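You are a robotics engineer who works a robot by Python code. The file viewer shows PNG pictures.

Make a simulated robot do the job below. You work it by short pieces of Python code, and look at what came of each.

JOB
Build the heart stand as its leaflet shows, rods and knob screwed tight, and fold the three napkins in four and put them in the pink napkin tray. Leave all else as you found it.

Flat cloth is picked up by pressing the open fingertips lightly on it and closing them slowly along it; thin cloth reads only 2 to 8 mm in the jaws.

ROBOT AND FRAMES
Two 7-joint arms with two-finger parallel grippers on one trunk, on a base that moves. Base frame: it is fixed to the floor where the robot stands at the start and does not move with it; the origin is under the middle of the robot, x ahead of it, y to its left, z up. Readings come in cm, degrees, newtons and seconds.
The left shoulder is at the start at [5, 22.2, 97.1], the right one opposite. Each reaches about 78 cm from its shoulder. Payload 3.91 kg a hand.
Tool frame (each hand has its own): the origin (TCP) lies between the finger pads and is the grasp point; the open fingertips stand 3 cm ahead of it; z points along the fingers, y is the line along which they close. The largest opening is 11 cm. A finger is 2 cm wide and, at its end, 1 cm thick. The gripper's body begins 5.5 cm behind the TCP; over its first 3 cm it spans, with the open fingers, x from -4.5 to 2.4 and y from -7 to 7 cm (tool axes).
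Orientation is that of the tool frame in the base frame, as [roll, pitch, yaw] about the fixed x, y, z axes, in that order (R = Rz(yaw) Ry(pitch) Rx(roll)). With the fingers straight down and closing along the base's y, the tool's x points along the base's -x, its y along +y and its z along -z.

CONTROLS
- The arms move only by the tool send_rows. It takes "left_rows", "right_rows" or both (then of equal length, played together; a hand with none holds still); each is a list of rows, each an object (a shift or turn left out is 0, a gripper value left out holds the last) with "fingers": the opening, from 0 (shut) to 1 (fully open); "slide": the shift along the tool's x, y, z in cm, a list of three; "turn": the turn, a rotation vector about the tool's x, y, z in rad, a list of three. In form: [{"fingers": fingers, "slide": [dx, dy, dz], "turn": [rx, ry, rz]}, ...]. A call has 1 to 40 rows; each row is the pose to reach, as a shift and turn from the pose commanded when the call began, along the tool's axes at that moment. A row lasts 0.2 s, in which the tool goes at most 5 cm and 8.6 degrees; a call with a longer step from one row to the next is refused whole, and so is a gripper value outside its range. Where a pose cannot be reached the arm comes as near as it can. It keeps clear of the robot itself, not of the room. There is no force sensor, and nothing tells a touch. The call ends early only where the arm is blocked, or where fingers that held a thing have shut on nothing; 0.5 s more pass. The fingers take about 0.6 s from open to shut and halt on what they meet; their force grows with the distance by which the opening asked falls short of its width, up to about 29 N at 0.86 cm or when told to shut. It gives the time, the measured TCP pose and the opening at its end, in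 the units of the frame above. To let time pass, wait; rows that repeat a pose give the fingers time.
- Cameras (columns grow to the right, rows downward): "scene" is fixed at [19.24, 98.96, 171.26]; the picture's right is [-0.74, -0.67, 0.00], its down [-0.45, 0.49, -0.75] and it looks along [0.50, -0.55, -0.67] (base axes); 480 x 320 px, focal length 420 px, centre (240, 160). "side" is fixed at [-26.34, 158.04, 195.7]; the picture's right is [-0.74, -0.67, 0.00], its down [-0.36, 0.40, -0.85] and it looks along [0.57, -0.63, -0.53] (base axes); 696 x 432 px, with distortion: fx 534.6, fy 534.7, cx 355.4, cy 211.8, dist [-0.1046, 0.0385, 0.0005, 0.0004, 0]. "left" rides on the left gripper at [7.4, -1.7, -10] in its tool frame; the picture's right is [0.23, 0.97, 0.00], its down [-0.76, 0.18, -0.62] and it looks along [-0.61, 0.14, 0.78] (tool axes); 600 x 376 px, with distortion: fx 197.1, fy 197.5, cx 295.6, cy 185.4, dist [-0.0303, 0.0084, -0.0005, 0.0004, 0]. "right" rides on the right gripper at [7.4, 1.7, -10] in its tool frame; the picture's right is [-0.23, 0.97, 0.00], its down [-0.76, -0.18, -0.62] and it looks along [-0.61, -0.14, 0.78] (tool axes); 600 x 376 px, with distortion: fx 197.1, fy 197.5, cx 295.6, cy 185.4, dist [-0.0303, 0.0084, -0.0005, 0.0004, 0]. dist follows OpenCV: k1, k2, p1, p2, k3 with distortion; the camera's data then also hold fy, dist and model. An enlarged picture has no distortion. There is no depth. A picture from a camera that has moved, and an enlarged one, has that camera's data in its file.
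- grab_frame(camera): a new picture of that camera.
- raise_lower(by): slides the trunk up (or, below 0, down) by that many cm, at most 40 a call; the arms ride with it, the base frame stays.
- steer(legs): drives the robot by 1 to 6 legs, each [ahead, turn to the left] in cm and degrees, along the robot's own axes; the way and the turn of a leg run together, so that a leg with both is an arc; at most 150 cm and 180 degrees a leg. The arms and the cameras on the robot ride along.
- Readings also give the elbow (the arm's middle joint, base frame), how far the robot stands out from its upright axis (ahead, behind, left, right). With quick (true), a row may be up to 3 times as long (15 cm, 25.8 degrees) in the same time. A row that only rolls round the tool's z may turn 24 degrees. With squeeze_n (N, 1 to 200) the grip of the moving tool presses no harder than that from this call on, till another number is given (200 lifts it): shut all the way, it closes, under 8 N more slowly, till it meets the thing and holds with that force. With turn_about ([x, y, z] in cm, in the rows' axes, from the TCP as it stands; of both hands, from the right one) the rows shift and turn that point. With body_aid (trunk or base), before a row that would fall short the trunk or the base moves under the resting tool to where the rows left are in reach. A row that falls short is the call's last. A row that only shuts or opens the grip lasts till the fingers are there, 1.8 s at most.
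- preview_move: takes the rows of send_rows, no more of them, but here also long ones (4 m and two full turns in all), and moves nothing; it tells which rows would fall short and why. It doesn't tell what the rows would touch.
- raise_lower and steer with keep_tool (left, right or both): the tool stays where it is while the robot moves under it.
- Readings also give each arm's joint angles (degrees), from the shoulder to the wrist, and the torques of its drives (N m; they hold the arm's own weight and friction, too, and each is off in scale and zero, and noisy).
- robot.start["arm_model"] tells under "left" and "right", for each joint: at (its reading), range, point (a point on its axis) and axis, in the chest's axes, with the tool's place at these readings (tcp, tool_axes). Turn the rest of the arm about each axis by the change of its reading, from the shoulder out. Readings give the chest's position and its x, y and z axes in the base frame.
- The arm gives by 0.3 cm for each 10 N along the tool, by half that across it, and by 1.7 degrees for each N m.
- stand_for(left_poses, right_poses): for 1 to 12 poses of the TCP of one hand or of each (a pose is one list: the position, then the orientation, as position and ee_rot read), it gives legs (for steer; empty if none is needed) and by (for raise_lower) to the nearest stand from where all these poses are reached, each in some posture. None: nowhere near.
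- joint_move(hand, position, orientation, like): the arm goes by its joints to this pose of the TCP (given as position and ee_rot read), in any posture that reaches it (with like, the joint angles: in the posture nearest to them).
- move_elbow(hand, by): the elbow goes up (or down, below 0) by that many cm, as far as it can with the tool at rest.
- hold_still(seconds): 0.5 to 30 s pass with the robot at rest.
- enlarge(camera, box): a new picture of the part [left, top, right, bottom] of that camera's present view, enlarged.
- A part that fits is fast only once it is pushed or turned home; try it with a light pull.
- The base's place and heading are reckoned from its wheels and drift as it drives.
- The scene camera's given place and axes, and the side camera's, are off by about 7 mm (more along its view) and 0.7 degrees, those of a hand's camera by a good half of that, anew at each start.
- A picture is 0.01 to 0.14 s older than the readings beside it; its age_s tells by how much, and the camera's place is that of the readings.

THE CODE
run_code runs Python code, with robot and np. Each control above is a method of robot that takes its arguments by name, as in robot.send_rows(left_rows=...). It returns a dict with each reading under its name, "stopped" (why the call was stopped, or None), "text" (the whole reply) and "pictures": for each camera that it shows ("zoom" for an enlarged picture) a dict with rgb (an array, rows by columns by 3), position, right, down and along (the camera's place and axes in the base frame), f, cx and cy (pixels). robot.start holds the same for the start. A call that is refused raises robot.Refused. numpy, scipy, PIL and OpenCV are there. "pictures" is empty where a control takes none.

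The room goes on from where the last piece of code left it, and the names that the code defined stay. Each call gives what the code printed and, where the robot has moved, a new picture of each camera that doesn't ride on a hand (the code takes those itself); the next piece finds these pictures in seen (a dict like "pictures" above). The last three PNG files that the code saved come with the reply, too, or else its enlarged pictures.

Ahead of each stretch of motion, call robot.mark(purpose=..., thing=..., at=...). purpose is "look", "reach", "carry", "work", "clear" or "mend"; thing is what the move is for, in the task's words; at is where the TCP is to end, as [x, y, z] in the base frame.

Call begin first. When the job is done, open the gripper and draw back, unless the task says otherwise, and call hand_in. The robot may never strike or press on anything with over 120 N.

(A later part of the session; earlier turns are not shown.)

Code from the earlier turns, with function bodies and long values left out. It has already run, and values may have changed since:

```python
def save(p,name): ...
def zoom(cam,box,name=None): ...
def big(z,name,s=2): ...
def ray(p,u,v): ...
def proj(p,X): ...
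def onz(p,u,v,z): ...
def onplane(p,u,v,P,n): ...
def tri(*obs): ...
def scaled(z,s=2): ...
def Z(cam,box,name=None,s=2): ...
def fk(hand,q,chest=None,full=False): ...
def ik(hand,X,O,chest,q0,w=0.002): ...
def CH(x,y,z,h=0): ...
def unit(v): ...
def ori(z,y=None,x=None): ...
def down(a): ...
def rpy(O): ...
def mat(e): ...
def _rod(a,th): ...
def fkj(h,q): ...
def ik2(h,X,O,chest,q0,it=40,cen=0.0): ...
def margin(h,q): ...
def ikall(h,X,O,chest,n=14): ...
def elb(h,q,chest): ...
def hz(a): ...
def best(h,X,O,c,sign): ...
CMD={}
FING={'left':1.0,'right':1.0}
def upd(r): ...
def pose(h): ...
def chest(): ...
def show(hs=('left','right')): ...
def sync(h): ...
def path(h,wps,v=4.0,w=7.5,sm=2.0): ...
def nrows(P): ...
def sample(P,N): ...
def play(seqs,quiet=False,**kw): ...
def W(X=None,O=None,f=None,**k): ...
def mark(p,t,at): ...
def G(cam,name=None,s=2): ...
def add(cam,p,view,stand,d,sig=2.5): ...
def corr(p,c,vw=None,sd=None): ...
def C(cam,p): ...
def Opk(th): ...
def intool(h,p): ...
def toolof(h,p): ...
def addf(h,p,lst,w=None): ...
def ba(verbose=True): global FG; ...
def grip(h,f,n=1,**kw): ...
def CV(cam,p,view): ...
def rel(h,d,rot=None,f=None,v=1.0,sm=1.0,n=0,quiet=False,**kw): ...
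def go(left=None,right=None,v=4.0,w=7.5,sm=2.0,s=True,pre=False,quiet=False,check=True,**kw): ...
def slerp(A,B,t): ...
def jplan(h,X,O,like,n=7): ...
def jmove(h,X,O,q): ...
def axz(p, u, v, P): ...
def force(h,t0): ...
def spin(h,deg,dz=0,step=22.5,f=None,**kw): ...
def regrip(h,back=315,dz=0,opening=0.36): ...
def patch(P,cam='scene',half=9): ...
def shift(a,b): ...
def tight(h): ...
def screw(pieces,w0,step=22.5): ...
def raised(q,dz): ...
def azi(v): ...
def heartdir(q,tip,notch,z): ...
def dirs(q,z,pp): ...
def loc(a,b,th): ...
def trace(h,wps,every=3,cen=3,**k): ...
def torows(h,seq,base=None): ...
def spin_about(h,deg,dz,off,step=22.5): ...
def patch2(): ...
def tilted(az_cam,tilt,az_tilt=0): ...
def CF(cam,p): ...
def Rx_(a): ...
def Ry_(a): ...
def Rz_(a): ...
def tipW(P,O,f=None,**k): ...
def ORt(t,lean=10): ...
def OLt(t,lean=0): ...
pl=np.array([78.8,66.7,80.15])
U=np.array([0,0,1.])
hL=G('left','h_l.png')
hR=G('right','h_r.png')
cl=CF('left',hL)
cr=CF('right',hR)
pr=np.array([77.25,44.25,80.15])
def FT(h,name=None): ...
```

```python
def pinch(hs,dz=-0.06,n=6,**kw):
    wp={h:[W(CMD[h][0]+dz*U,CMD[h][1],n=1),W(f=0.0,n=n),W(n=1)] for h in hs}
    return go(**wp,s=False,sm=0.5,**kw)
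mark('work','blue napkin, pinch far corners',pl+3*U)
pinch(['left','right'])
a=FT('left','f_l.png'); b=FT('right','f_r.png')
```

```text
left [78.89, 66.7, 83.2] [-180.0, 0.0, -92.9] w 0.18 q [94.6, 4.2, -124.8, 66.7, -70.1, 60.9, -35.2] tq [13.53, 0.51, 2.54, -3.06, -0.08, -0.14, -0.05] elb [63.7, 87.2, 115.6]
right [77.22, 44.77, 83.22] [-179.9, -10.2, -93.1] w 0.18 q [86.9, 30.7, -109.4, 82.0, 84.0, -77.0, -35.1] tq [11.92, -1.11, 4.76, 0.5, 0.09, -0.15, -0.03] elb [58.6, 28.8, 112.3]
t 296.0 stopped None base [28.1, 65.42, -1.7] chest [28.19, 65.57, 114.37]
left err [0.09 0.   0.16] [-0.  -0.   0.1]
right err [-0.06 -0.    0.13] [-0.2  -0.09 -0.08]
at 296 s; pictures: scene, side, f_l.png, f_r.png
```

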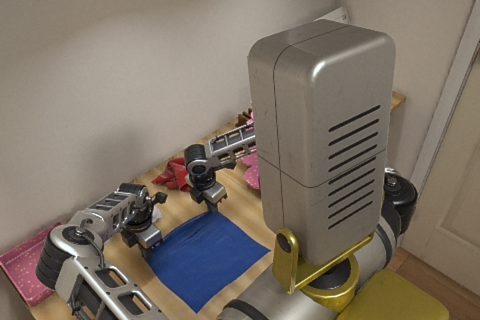

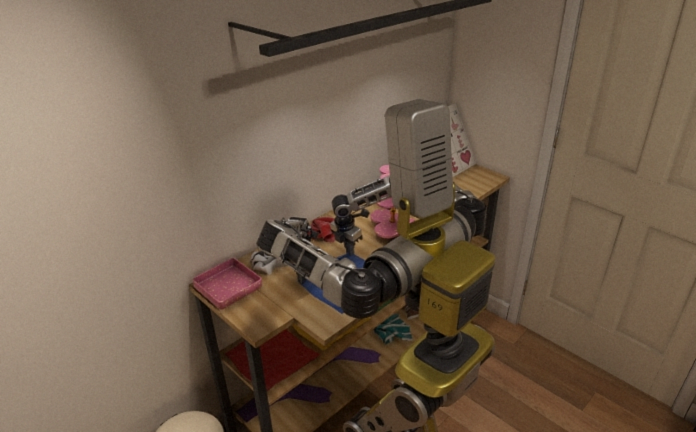

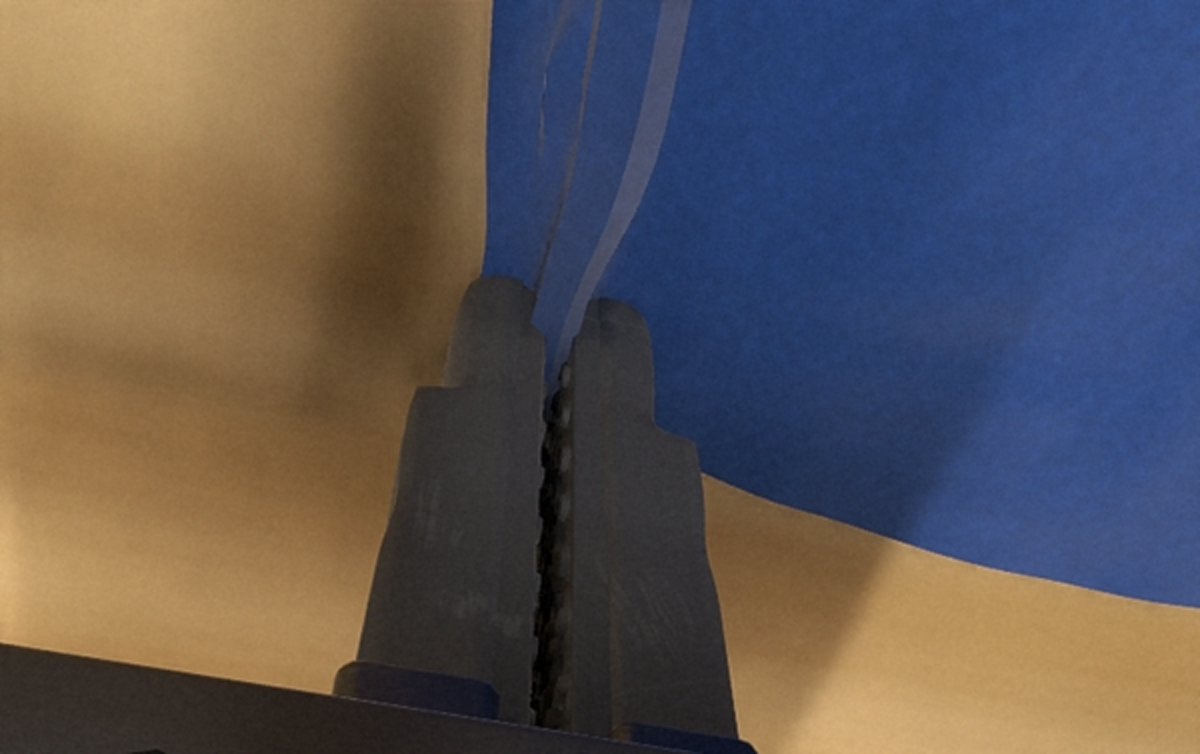

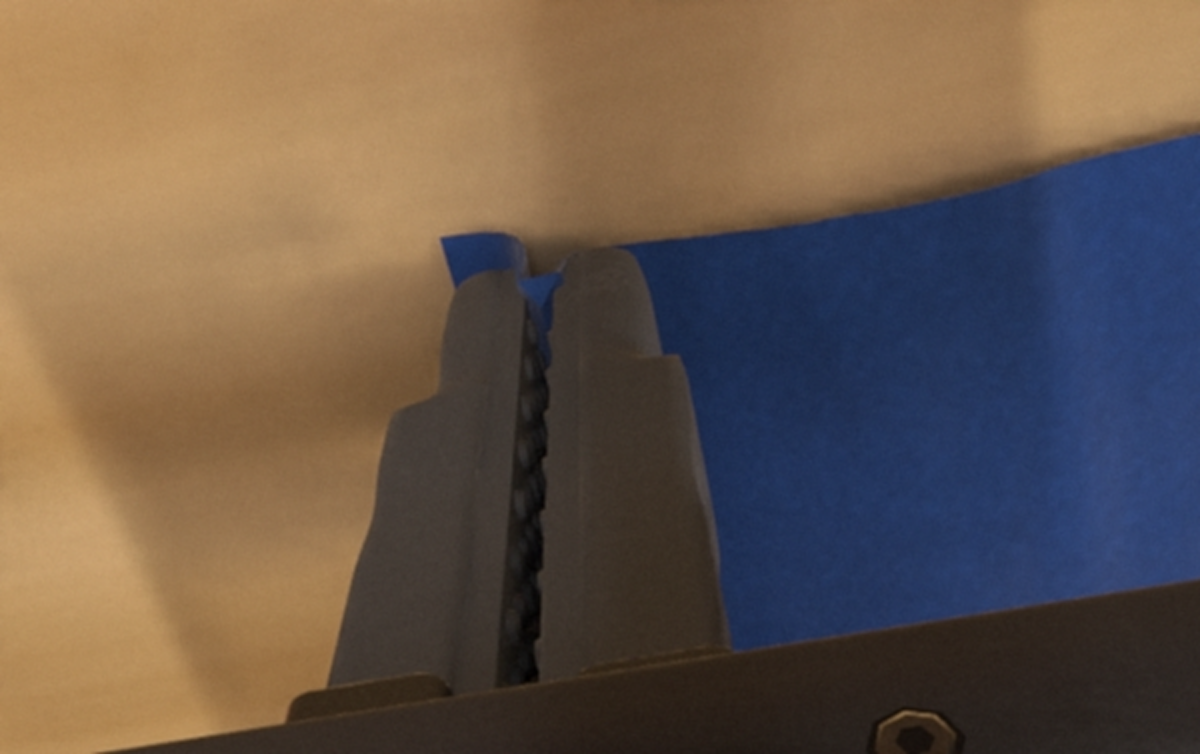

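```python
mark('work','blue napkin, first fold',[62,67.7,86])
e=hz(176.6)
def arc(p,Of):
    return [tipW(p+1.2*e+3*U,Of(2),v=2),tipW(p+5*e+7*U,Of(6),v=2.5),tipW(p+10*e+8*U,Of(12),v=2.5),tipW(p+15*e+5.5*U,Of(18),v=2.5)]
go(left=arc(pl,OLt),right=arc(pr,ORt),s=False,sm=1.5)
hL=G('left','h_l.png'); hR=G('right','h_r.png'); s1=Z('scene',[120,170,300,320],'s_bl.png')
```

```text
left [62.96, 67.66, 88.48] [-162.4, -0.1, -93.0] w 0.18 q [117.1, 6.6, -130.0, 123.3, -105.2, 52.2, 27.4] tq [10.89, 1.48, 3.24, -2.35, -0.16, 0.3, -0.01] elb [61.0, 88.7, 126.4]
right [61.37, 45.7, 88.48] [-161.7, -9.4, -96.0] w 0.18 q [94.6, 47.5, -114.4, 137.0, 59.0, -84.8, 6.8] tq [7.89, -0.92, 5.14, 1.19, -0.24, -0.29, -0.09] elb [53.3, 21.8, 114.9]
t 298.4 stopped None base [28.1, 65.42, -1.7] chest [28.24, 65.56, 113.99]
left err [ 0.06  0.02 -0.02] [-0.08  0.4  -0.  ]
right err [-0.02 -0.01  0.02] [ 0.1  -0.05  0.13]
at 299 s; pictures: scene, side, h_l.png, h_r.png, s_bl.png
```

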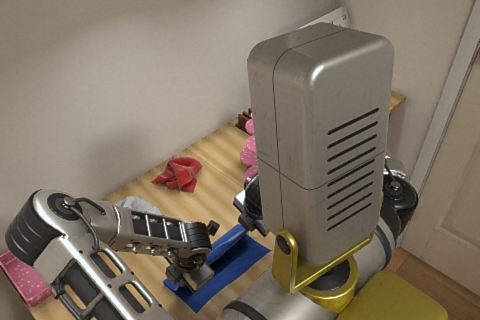

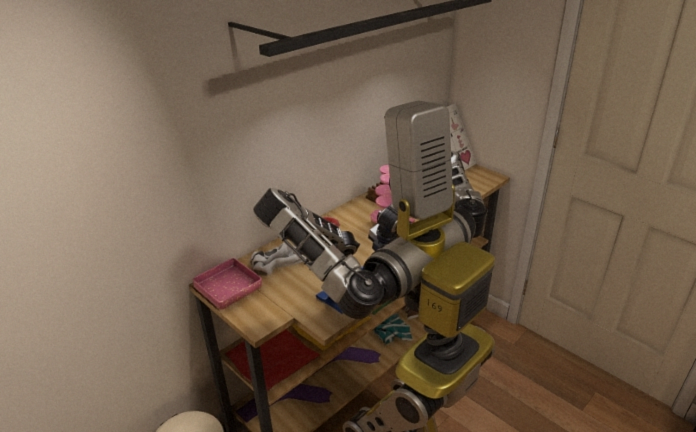

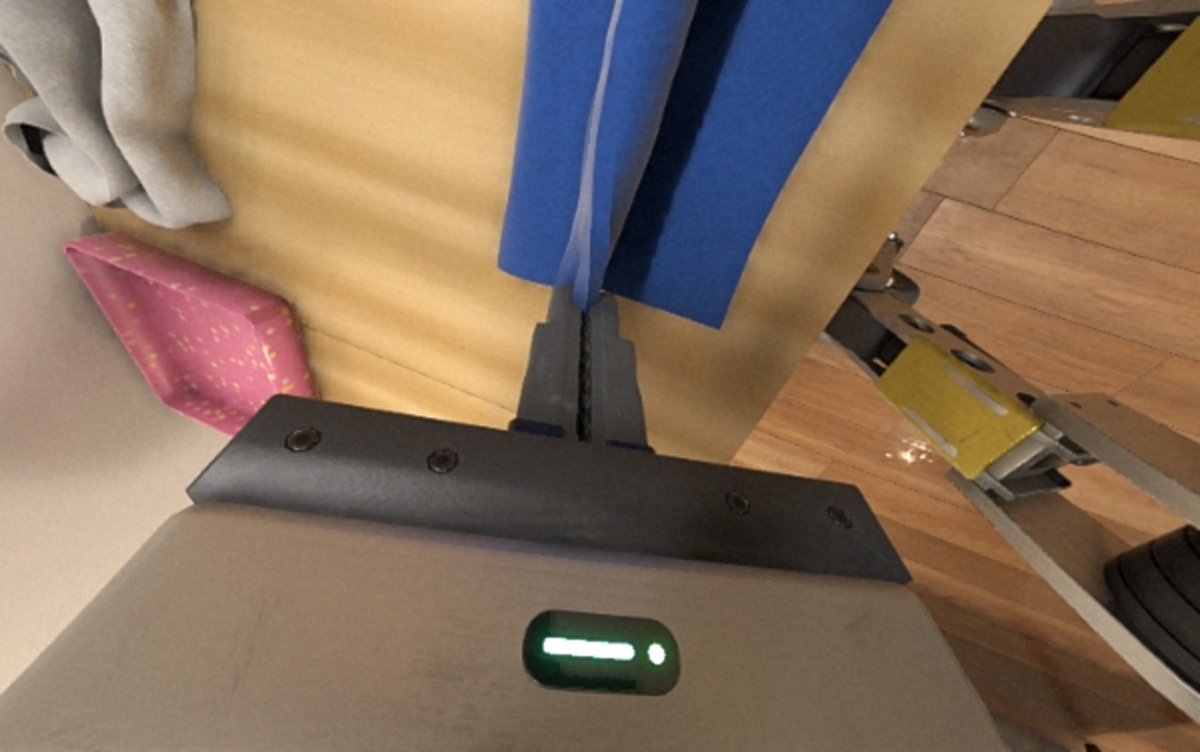

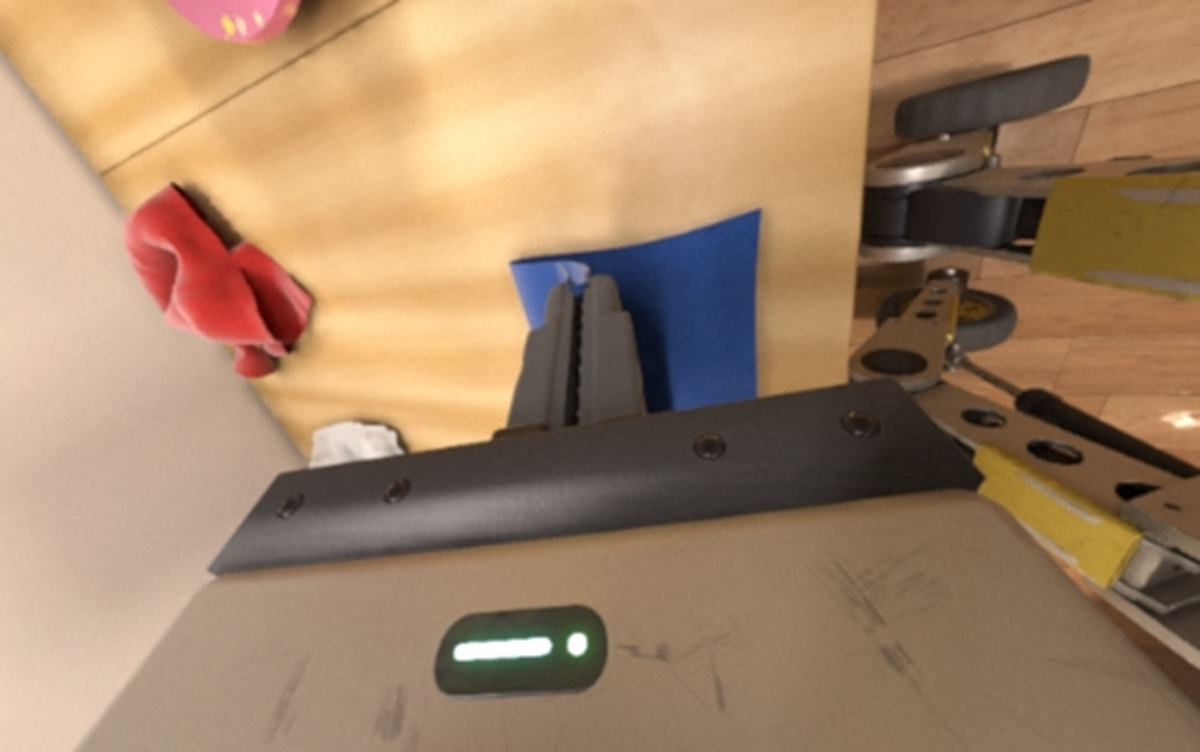

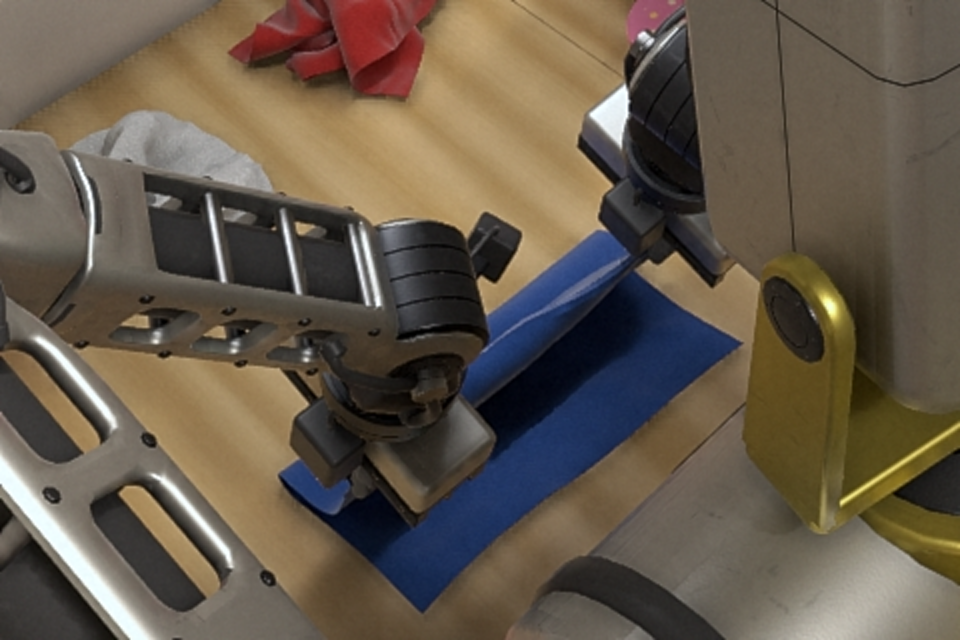

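```python
cl=CF('left',hL); cr=CF('right',hR)
for n,(u,v) in {'nl':(721,328),'crease':(499,267),'nm':(890,0)}.items(): print('L',n,onz(cl,u,v,80.3 if n!='crease' else 80.7).round(2))
for n,(u,v) in {'nr':(761,209),'crease':(512,262),'n2':(757,397)}.items(): print('R',n,onz(cr,u,v,80.3 if n!='crease' else 80.7).round(2))
a=Z('left',[220,0,400,200],'f_l.png'); b=FT('right','f_r.png')
def tip(h): X,O=pose(h); return X+3*O[:,2]
print(tip('left'),tip('right'))
```

```text
L nl [57.85 68.98 80.3 ]
L crease [69.83 69.28 80.7 ]
L nm [57.27 56.54 80.3 ]
R nr [56.07 44.02 80.3 ]
R crease [68.3  43.95 80.7 ]
R n2 [56.9 53.3 80.3]
[63.87 67.61 85.62] [62.26 45.14 85.67]
at 299 s; pictures: f_l.png, f_r.png
```

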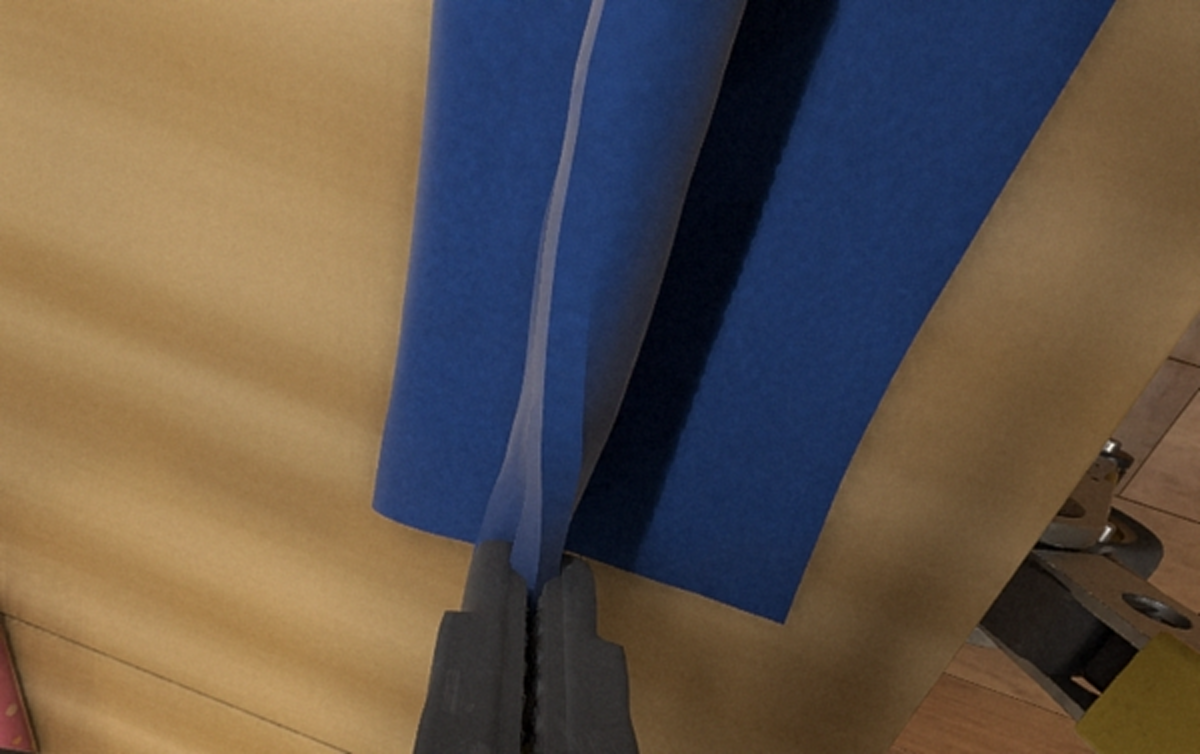

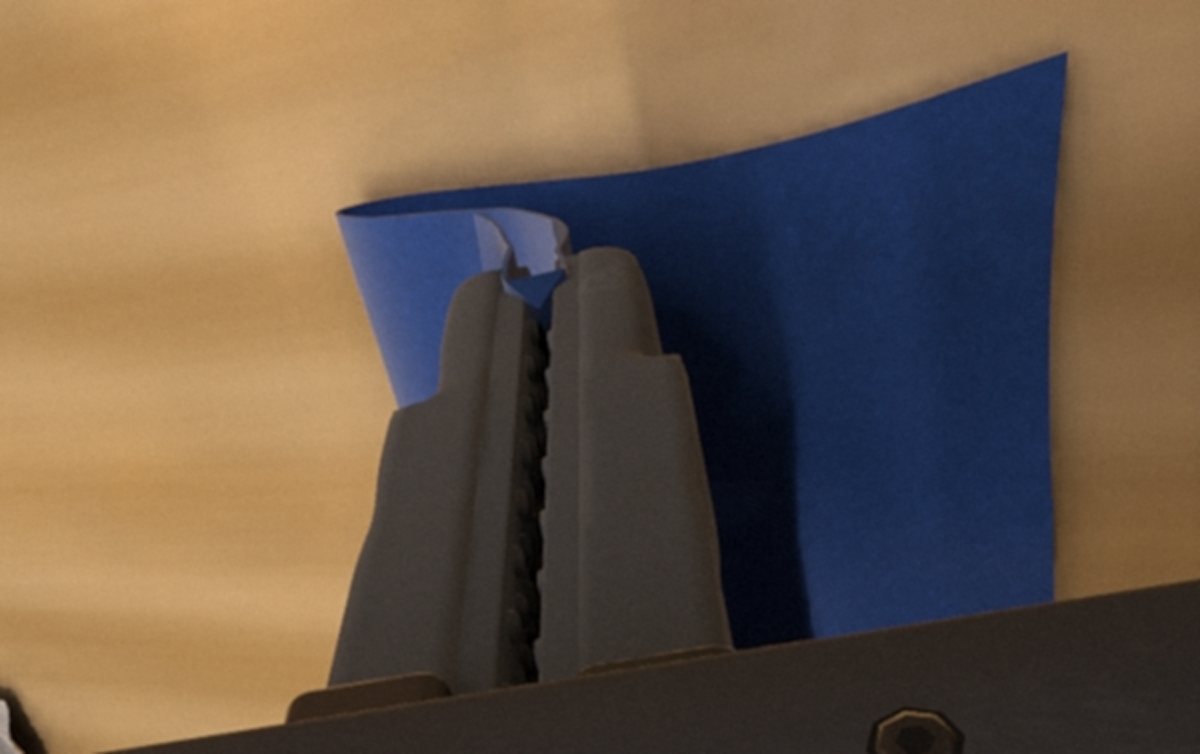

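```python
ql=np.array([61.7,67.75,81.6]); qr=np.array([60.1,45.3,81.7])
mark('work','blue napkin, first fold',ql+3*U)
go(left=[tipW(ql+[0.6,0,1.5],OLt(22),v=2),tipW(ql,OLt(23),v=1.5)],right=[tipW(qr+[0.6,0,1.5],ORt(22),v=2),tipW(qr,ORt(23),v=1.5)],s=False,sm=1)
r=upd(robot.send_rows(left_rows=[{'fingers':0.4}],right_rows=[{'fingers':0.4}])); FING['left']=FING['right']=0.4
a=Z('left',[200,0,400,200],'f_l.png'); b=FT('right','f_r.png');s1=Z('scene',[120,170,300,320],'s_bl.png')
```

```text
left [60.55, 67.81, 84.31] [-157.1, 0.1, -93.0] w 0.18 q [109.6, 1.2, -133.4, 126.6, -122.5, 58.6, 44.9] tq [11.03, 2.09, 2.52, -1.63, -0.2, 0.24, -0.13] elb [62.4, 85.9, 122.6]
right [59.0, 45.89, 84.41] [-156.8, -9.3, -96.8] w 0.18 q [87.7, 44.9, -121.5, 140.0, 42.6, -86.3, 17.5] tq [7.59, -1.11, 4.91, 2.37, -0.11, -0.23, -0.12] elb [54.2, 22.7, 112.0]
t 300.2 stopped None base [28.1, 65.42, -1.7] chest [28.25, 65.56, 113.93]
left err [ 0.02 -0.   -0.05] [0.11 0.09 0.  ]
right err [ 0.03  0.01 -0.01] [-0.09  0.13  0.12]
at 301 s; pictures: scene, side, f_l.png, f_r.png, s_bl.png
```

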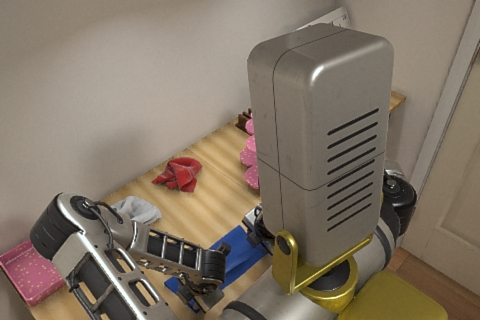

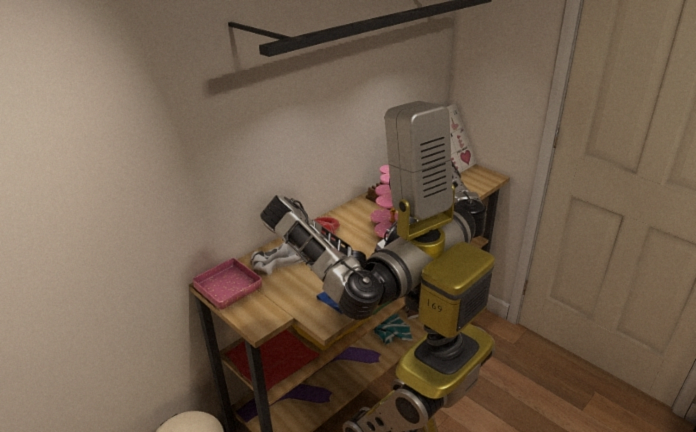

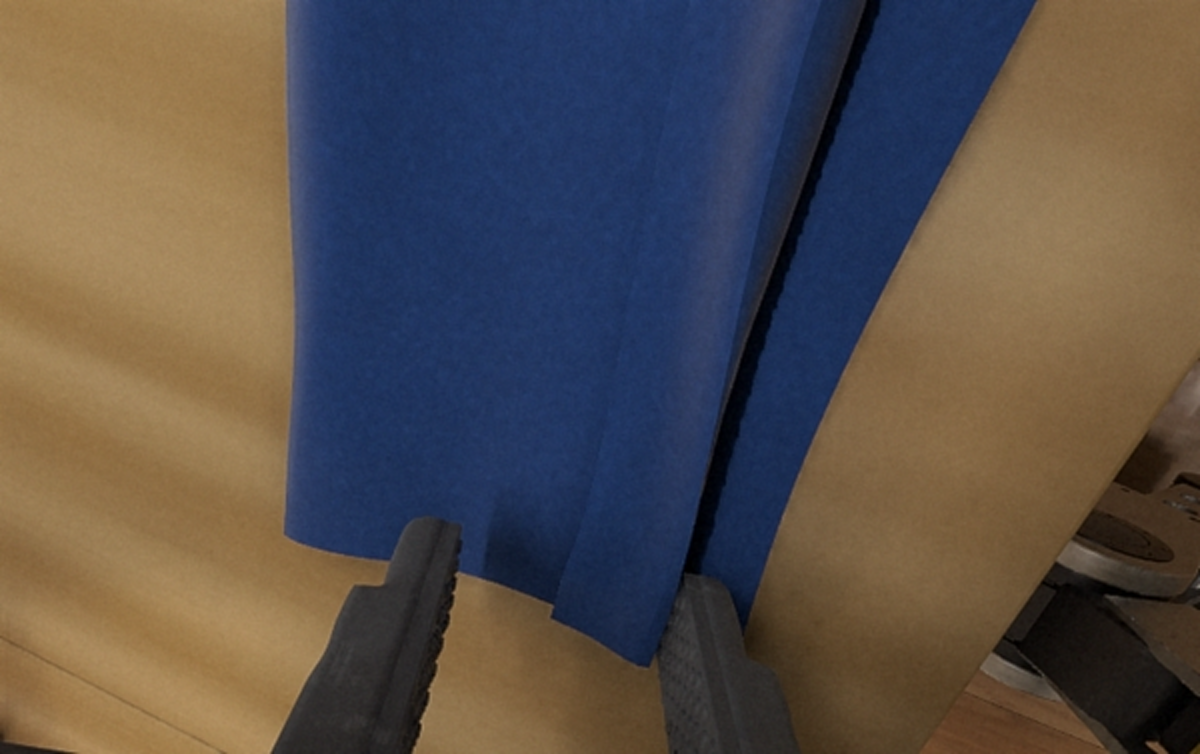

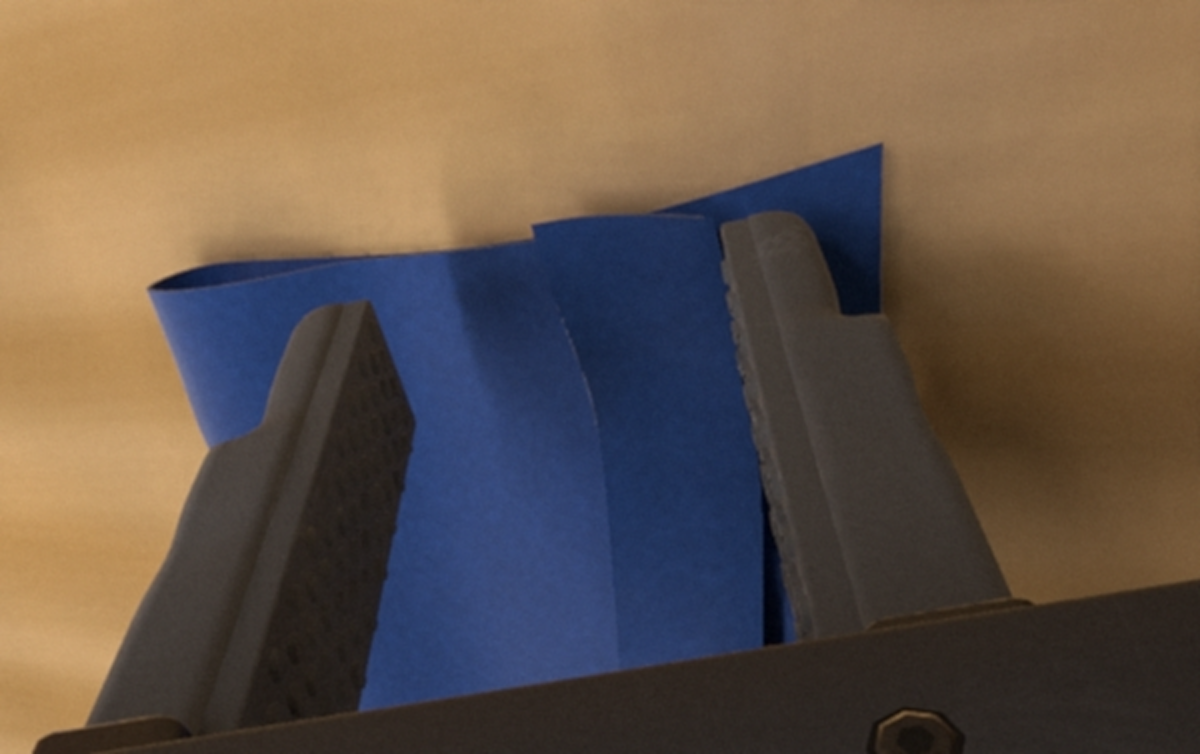

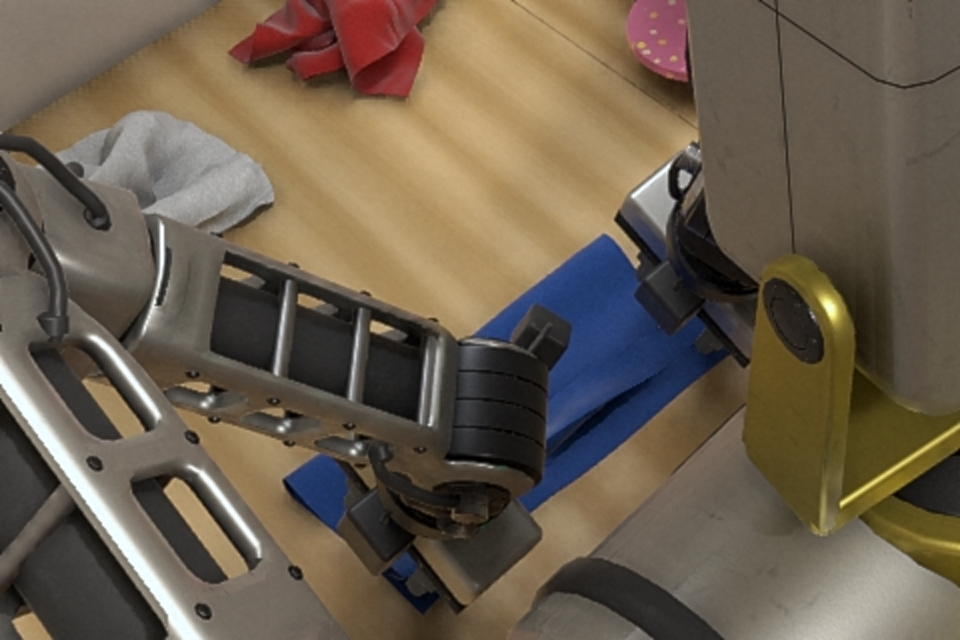

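```python
mark('work','blue napkin, smooth the rolled edge',[56,68,83.8])
go(left=[tipW([61.0,67.75,81.5],OLt(10)),tipW([60.3,67.8,80.85],OLt(2),v=1.5)],right=[tipW([59.4,45.3,81.6],ORt(10)),tipW([58.7,45.35,81.0],ORt(2),v=1.5)],s=False,sm=1)
a=Z('left',[200,0,400,200],'f_l.png'); b=FT('right','f_r.png');s1=Z('scene',[120,170,300,320],'s_bl.png')
```

```text
left [60.23, 67.79, 83.82] [-178.0, 0.2, -93.0] w 4.41 q [106.4, 8.7, -129.5, 116.2, -92.7, 50.7, 12.1] tq [11.48, 1.75, 3.3, -1.73, -0.05, -0.13, -0.1] elb [62.8, 89.7, 121.3]
right [58.65, 45.92, 83.94] [-178.1, -9.9, -93.2] w 4.38 q [89.9, 45.2, -116.4, 129.2, 70.2, -79.7, -1.0] tq [7.5, -1.2, 5.07, 1.43, 0.18, -0.27, -0.07] elb [54.2, 22.6, 113.2]
t 302.3 stopped None base [28.1, 65.42, -1.7] chest [28.23, 65.56, 114.1]
left err [ 0.03 -0.02 -0.03] [ 0.2  -0.01  0.  ]
right err [ 0.03  0.04 -0.01] [0.1  0.12 0.13]
at 302 s; pictures: scene, side, f_l.png, f_r.png, s_bl.png
```

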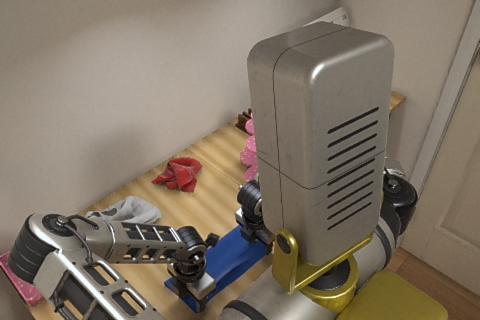

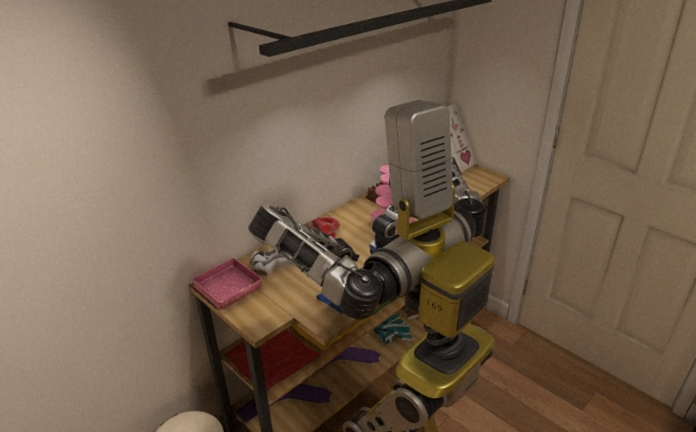

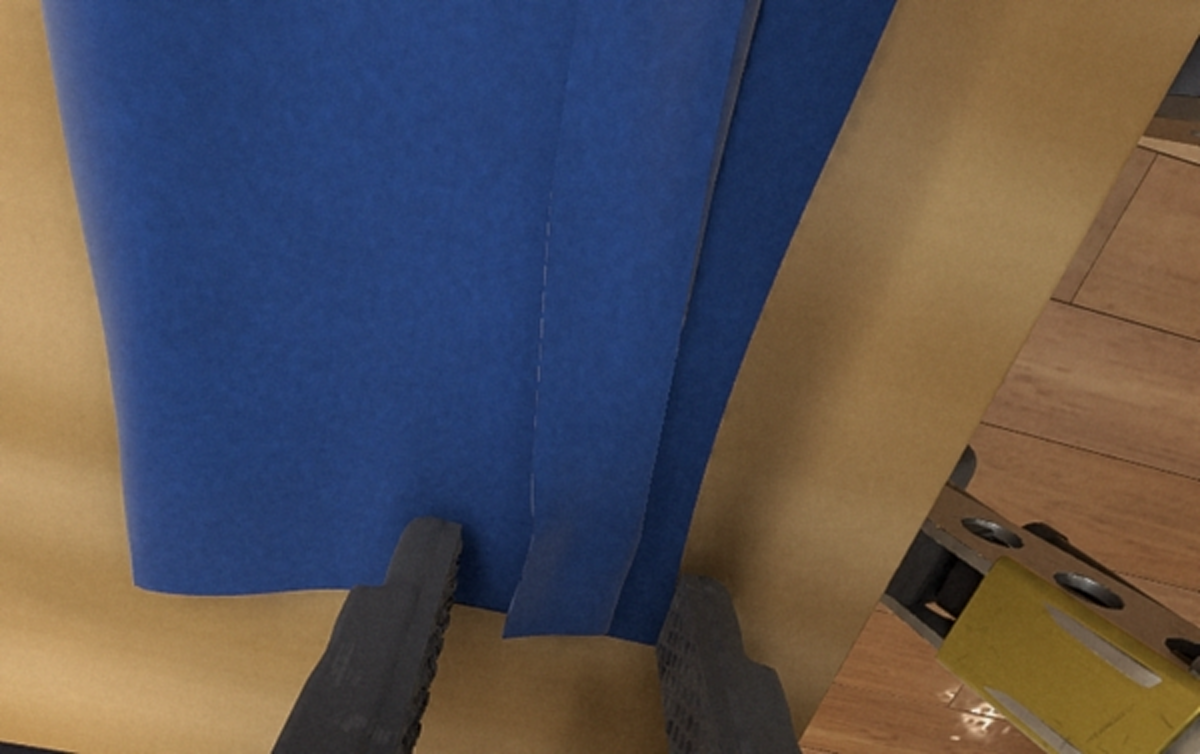

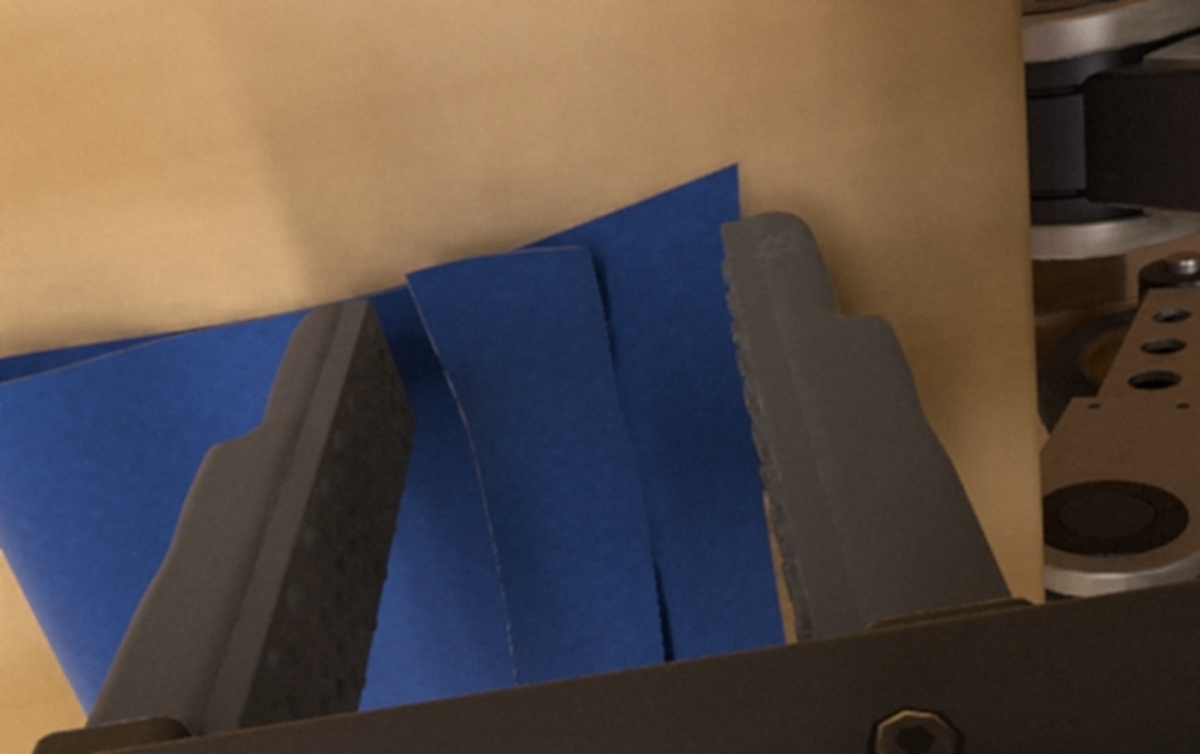

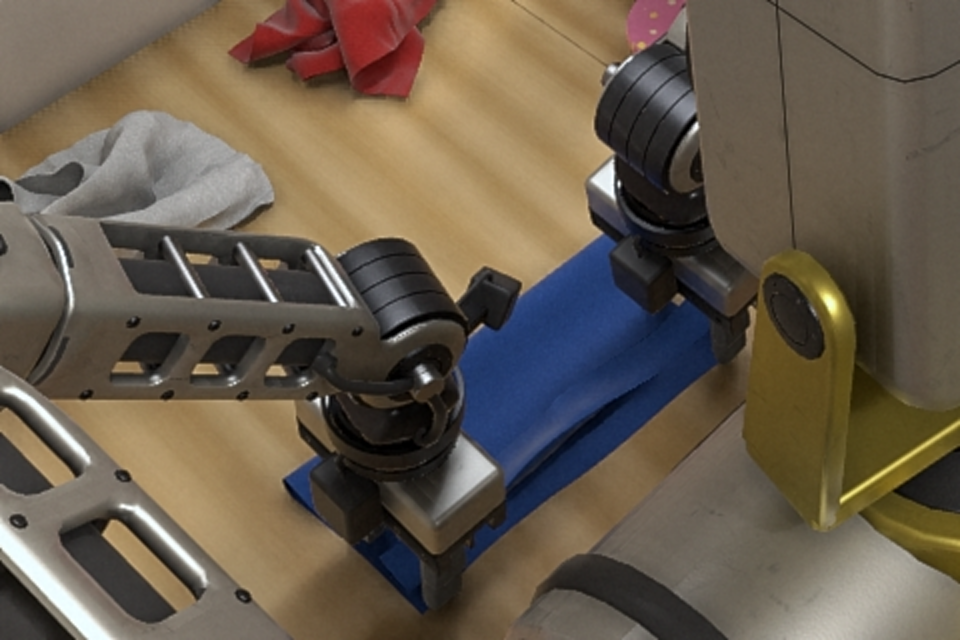

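```python
a0,b0=a,b
go(left=[tipW([60.2,67.8,80.5],OLt(0),v=1),tipW([57.8,67.9,80.5],OLt(0),v=1)],right=[tipW([58.6,45.3,80.65],ORt(0),v=1),tipW([56.2,45.3,80.65],ORt(0),v=1)],s=False,sm=1)
a=Z('left',[200,0,400,200],'f_l.png'); b=FT('right','f_r.png');s1=Z('scene',[120,170,300,320],'s_bl.png')
```

```text
left [57.82, 67.88, 83.48] [-179.9, 0.2, -93.0] w 4.41 q [105.7, 8.2, -129.3, 119.2, -93.7, 50.7, 15.6] tq [11.83, 1.49, 3.57, -1.46, 0.01, 0.06, -0.07] elb [62.9, 89.4, 120.9]
right [56.24, 45.82, 83.63] [-180.0, -10.0, -92.9] w 4.38 q [88.6, 46.2, -117.1, 132.5, 69.8, -80.3, 1.2] tq [7.76, -0.23, 4.47, 1.77, 0.15, -0.19, -0.07] elb [53.8, 22.3, 112.7]
t 303.5 stopped None base [28.1, 65.42, -1.7] chest [28.24, 65.56, 114.1]
left err [ 0.02 -0.02 -0.02] [ 0.19 -0.11 -0.  ]
right err [ 0.01 -0.    0.03] [-0.  -0.   0.1]
at 304 s; pictures: scene, side, f_l.png, f_r.png, s_bl.png
```

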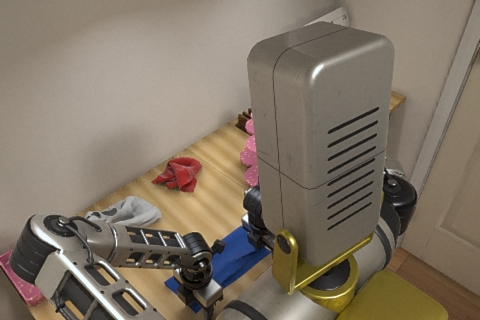

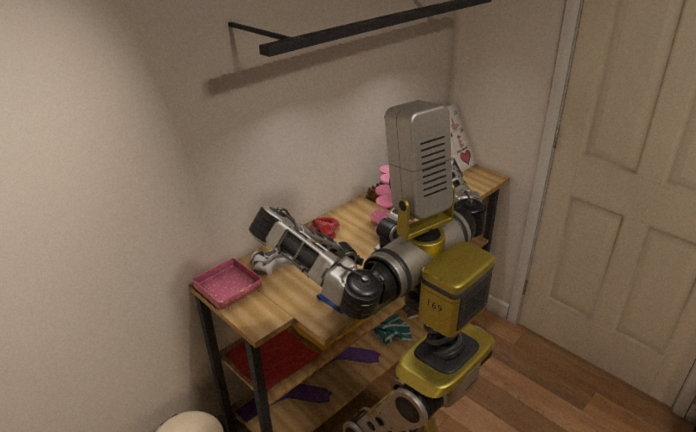

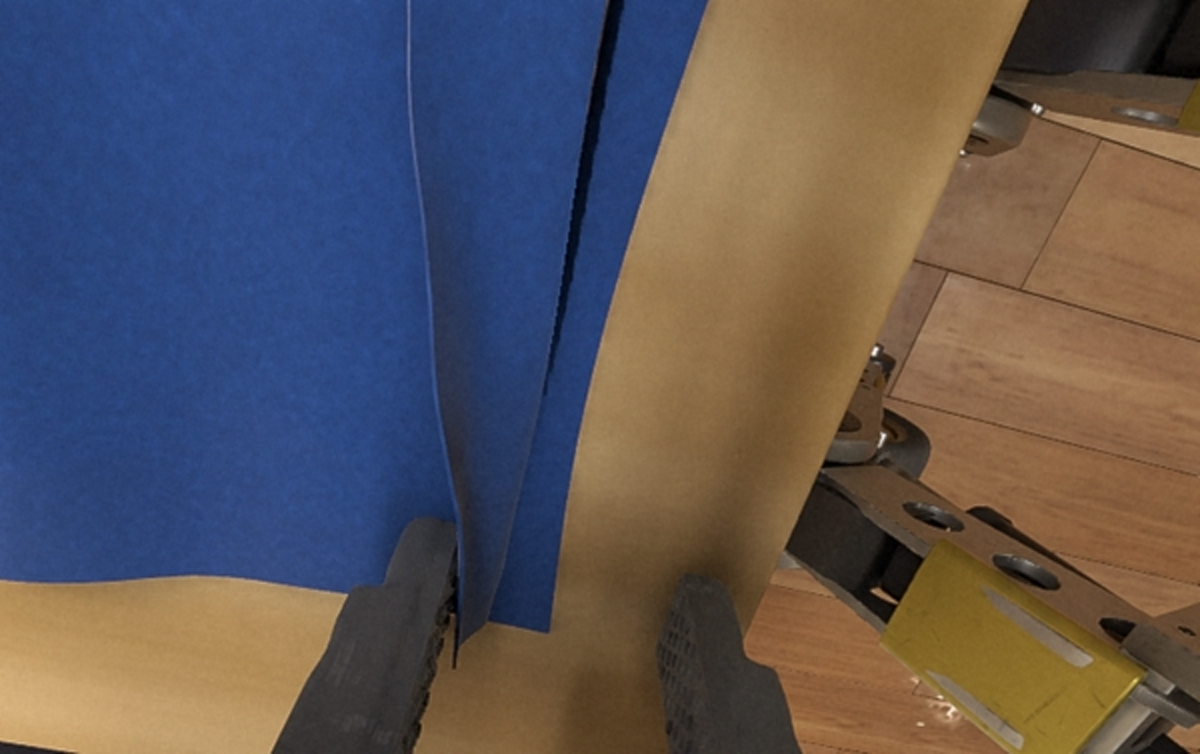

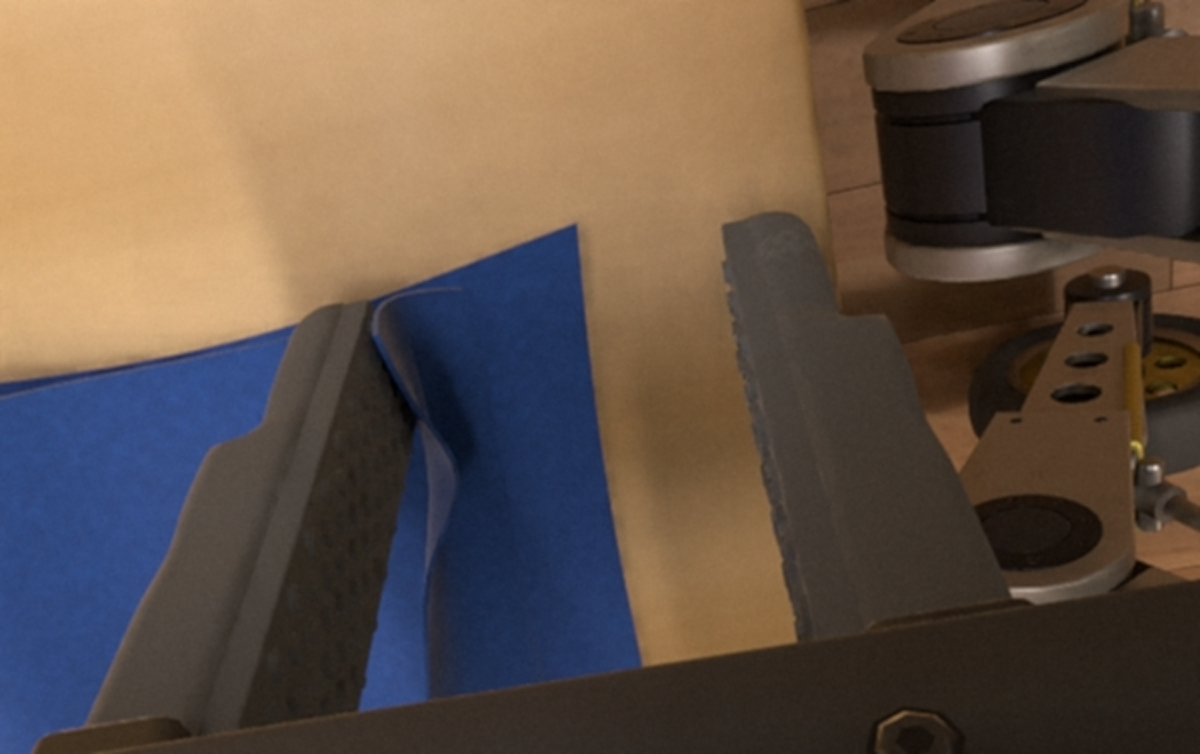

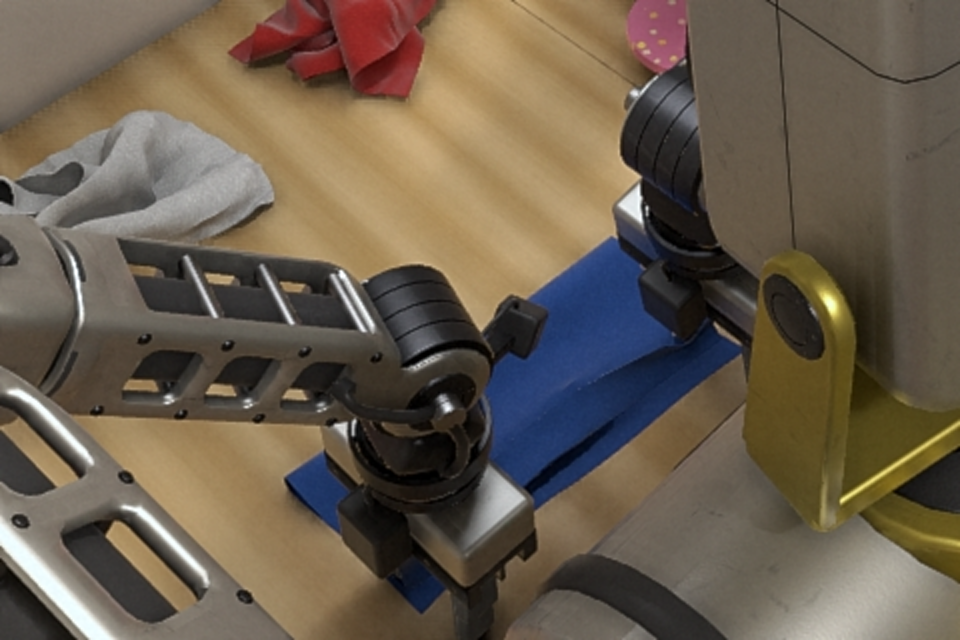

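```python
go(left=[tipW([55.2,68.0,80.6],OLt(0),v=1)],right=[tipW([53.4,45.4,80.75],ORt(0),v=1)],s=False,sm=1)
a=Z('left',[200,0,400,200],'f_l.png'); b=FT('right','f_r.png');s1=Z('scene',[120,170,300,320],'s_bl.png')
```

```text
left [55.24, 67.99, 83.61] [-179.9, 0.2, -93.0] w 4.41 q [106.3, 6.5, -129.5, 123.6, -96.9, 50.3, 22.6] tq [10.68, 0.99, 3.25, -0.79, -0.1, 0.1, -0.02] elb [62.9, 88.6, 121.3]
right [53.4, 45.92, 83.71] [-180.0, -10.0, -92.9] w 4.38 q [87.4, 46.8, -118.1, 137.8, 66.9, -81.7, 6.3] tq [6.58, -0.26, 4.11, 2.43, 0.1, -0.2, 0.02] elb [53.5, 22.1, 112.2]
t 304.9 stopped None base [28.1, 65.42, -1.7] chest [28.23, 65.56, 114.14]
left err [ 0.04 -0.01  0.01] [ 0.19 -0.11 -0.  ]
right err [-0.03 -0.    0.01] [-0.  -0.   0.1]
at 305 s; pictures: scene, side, f_l.png, f_r.png, s_bl.png
```

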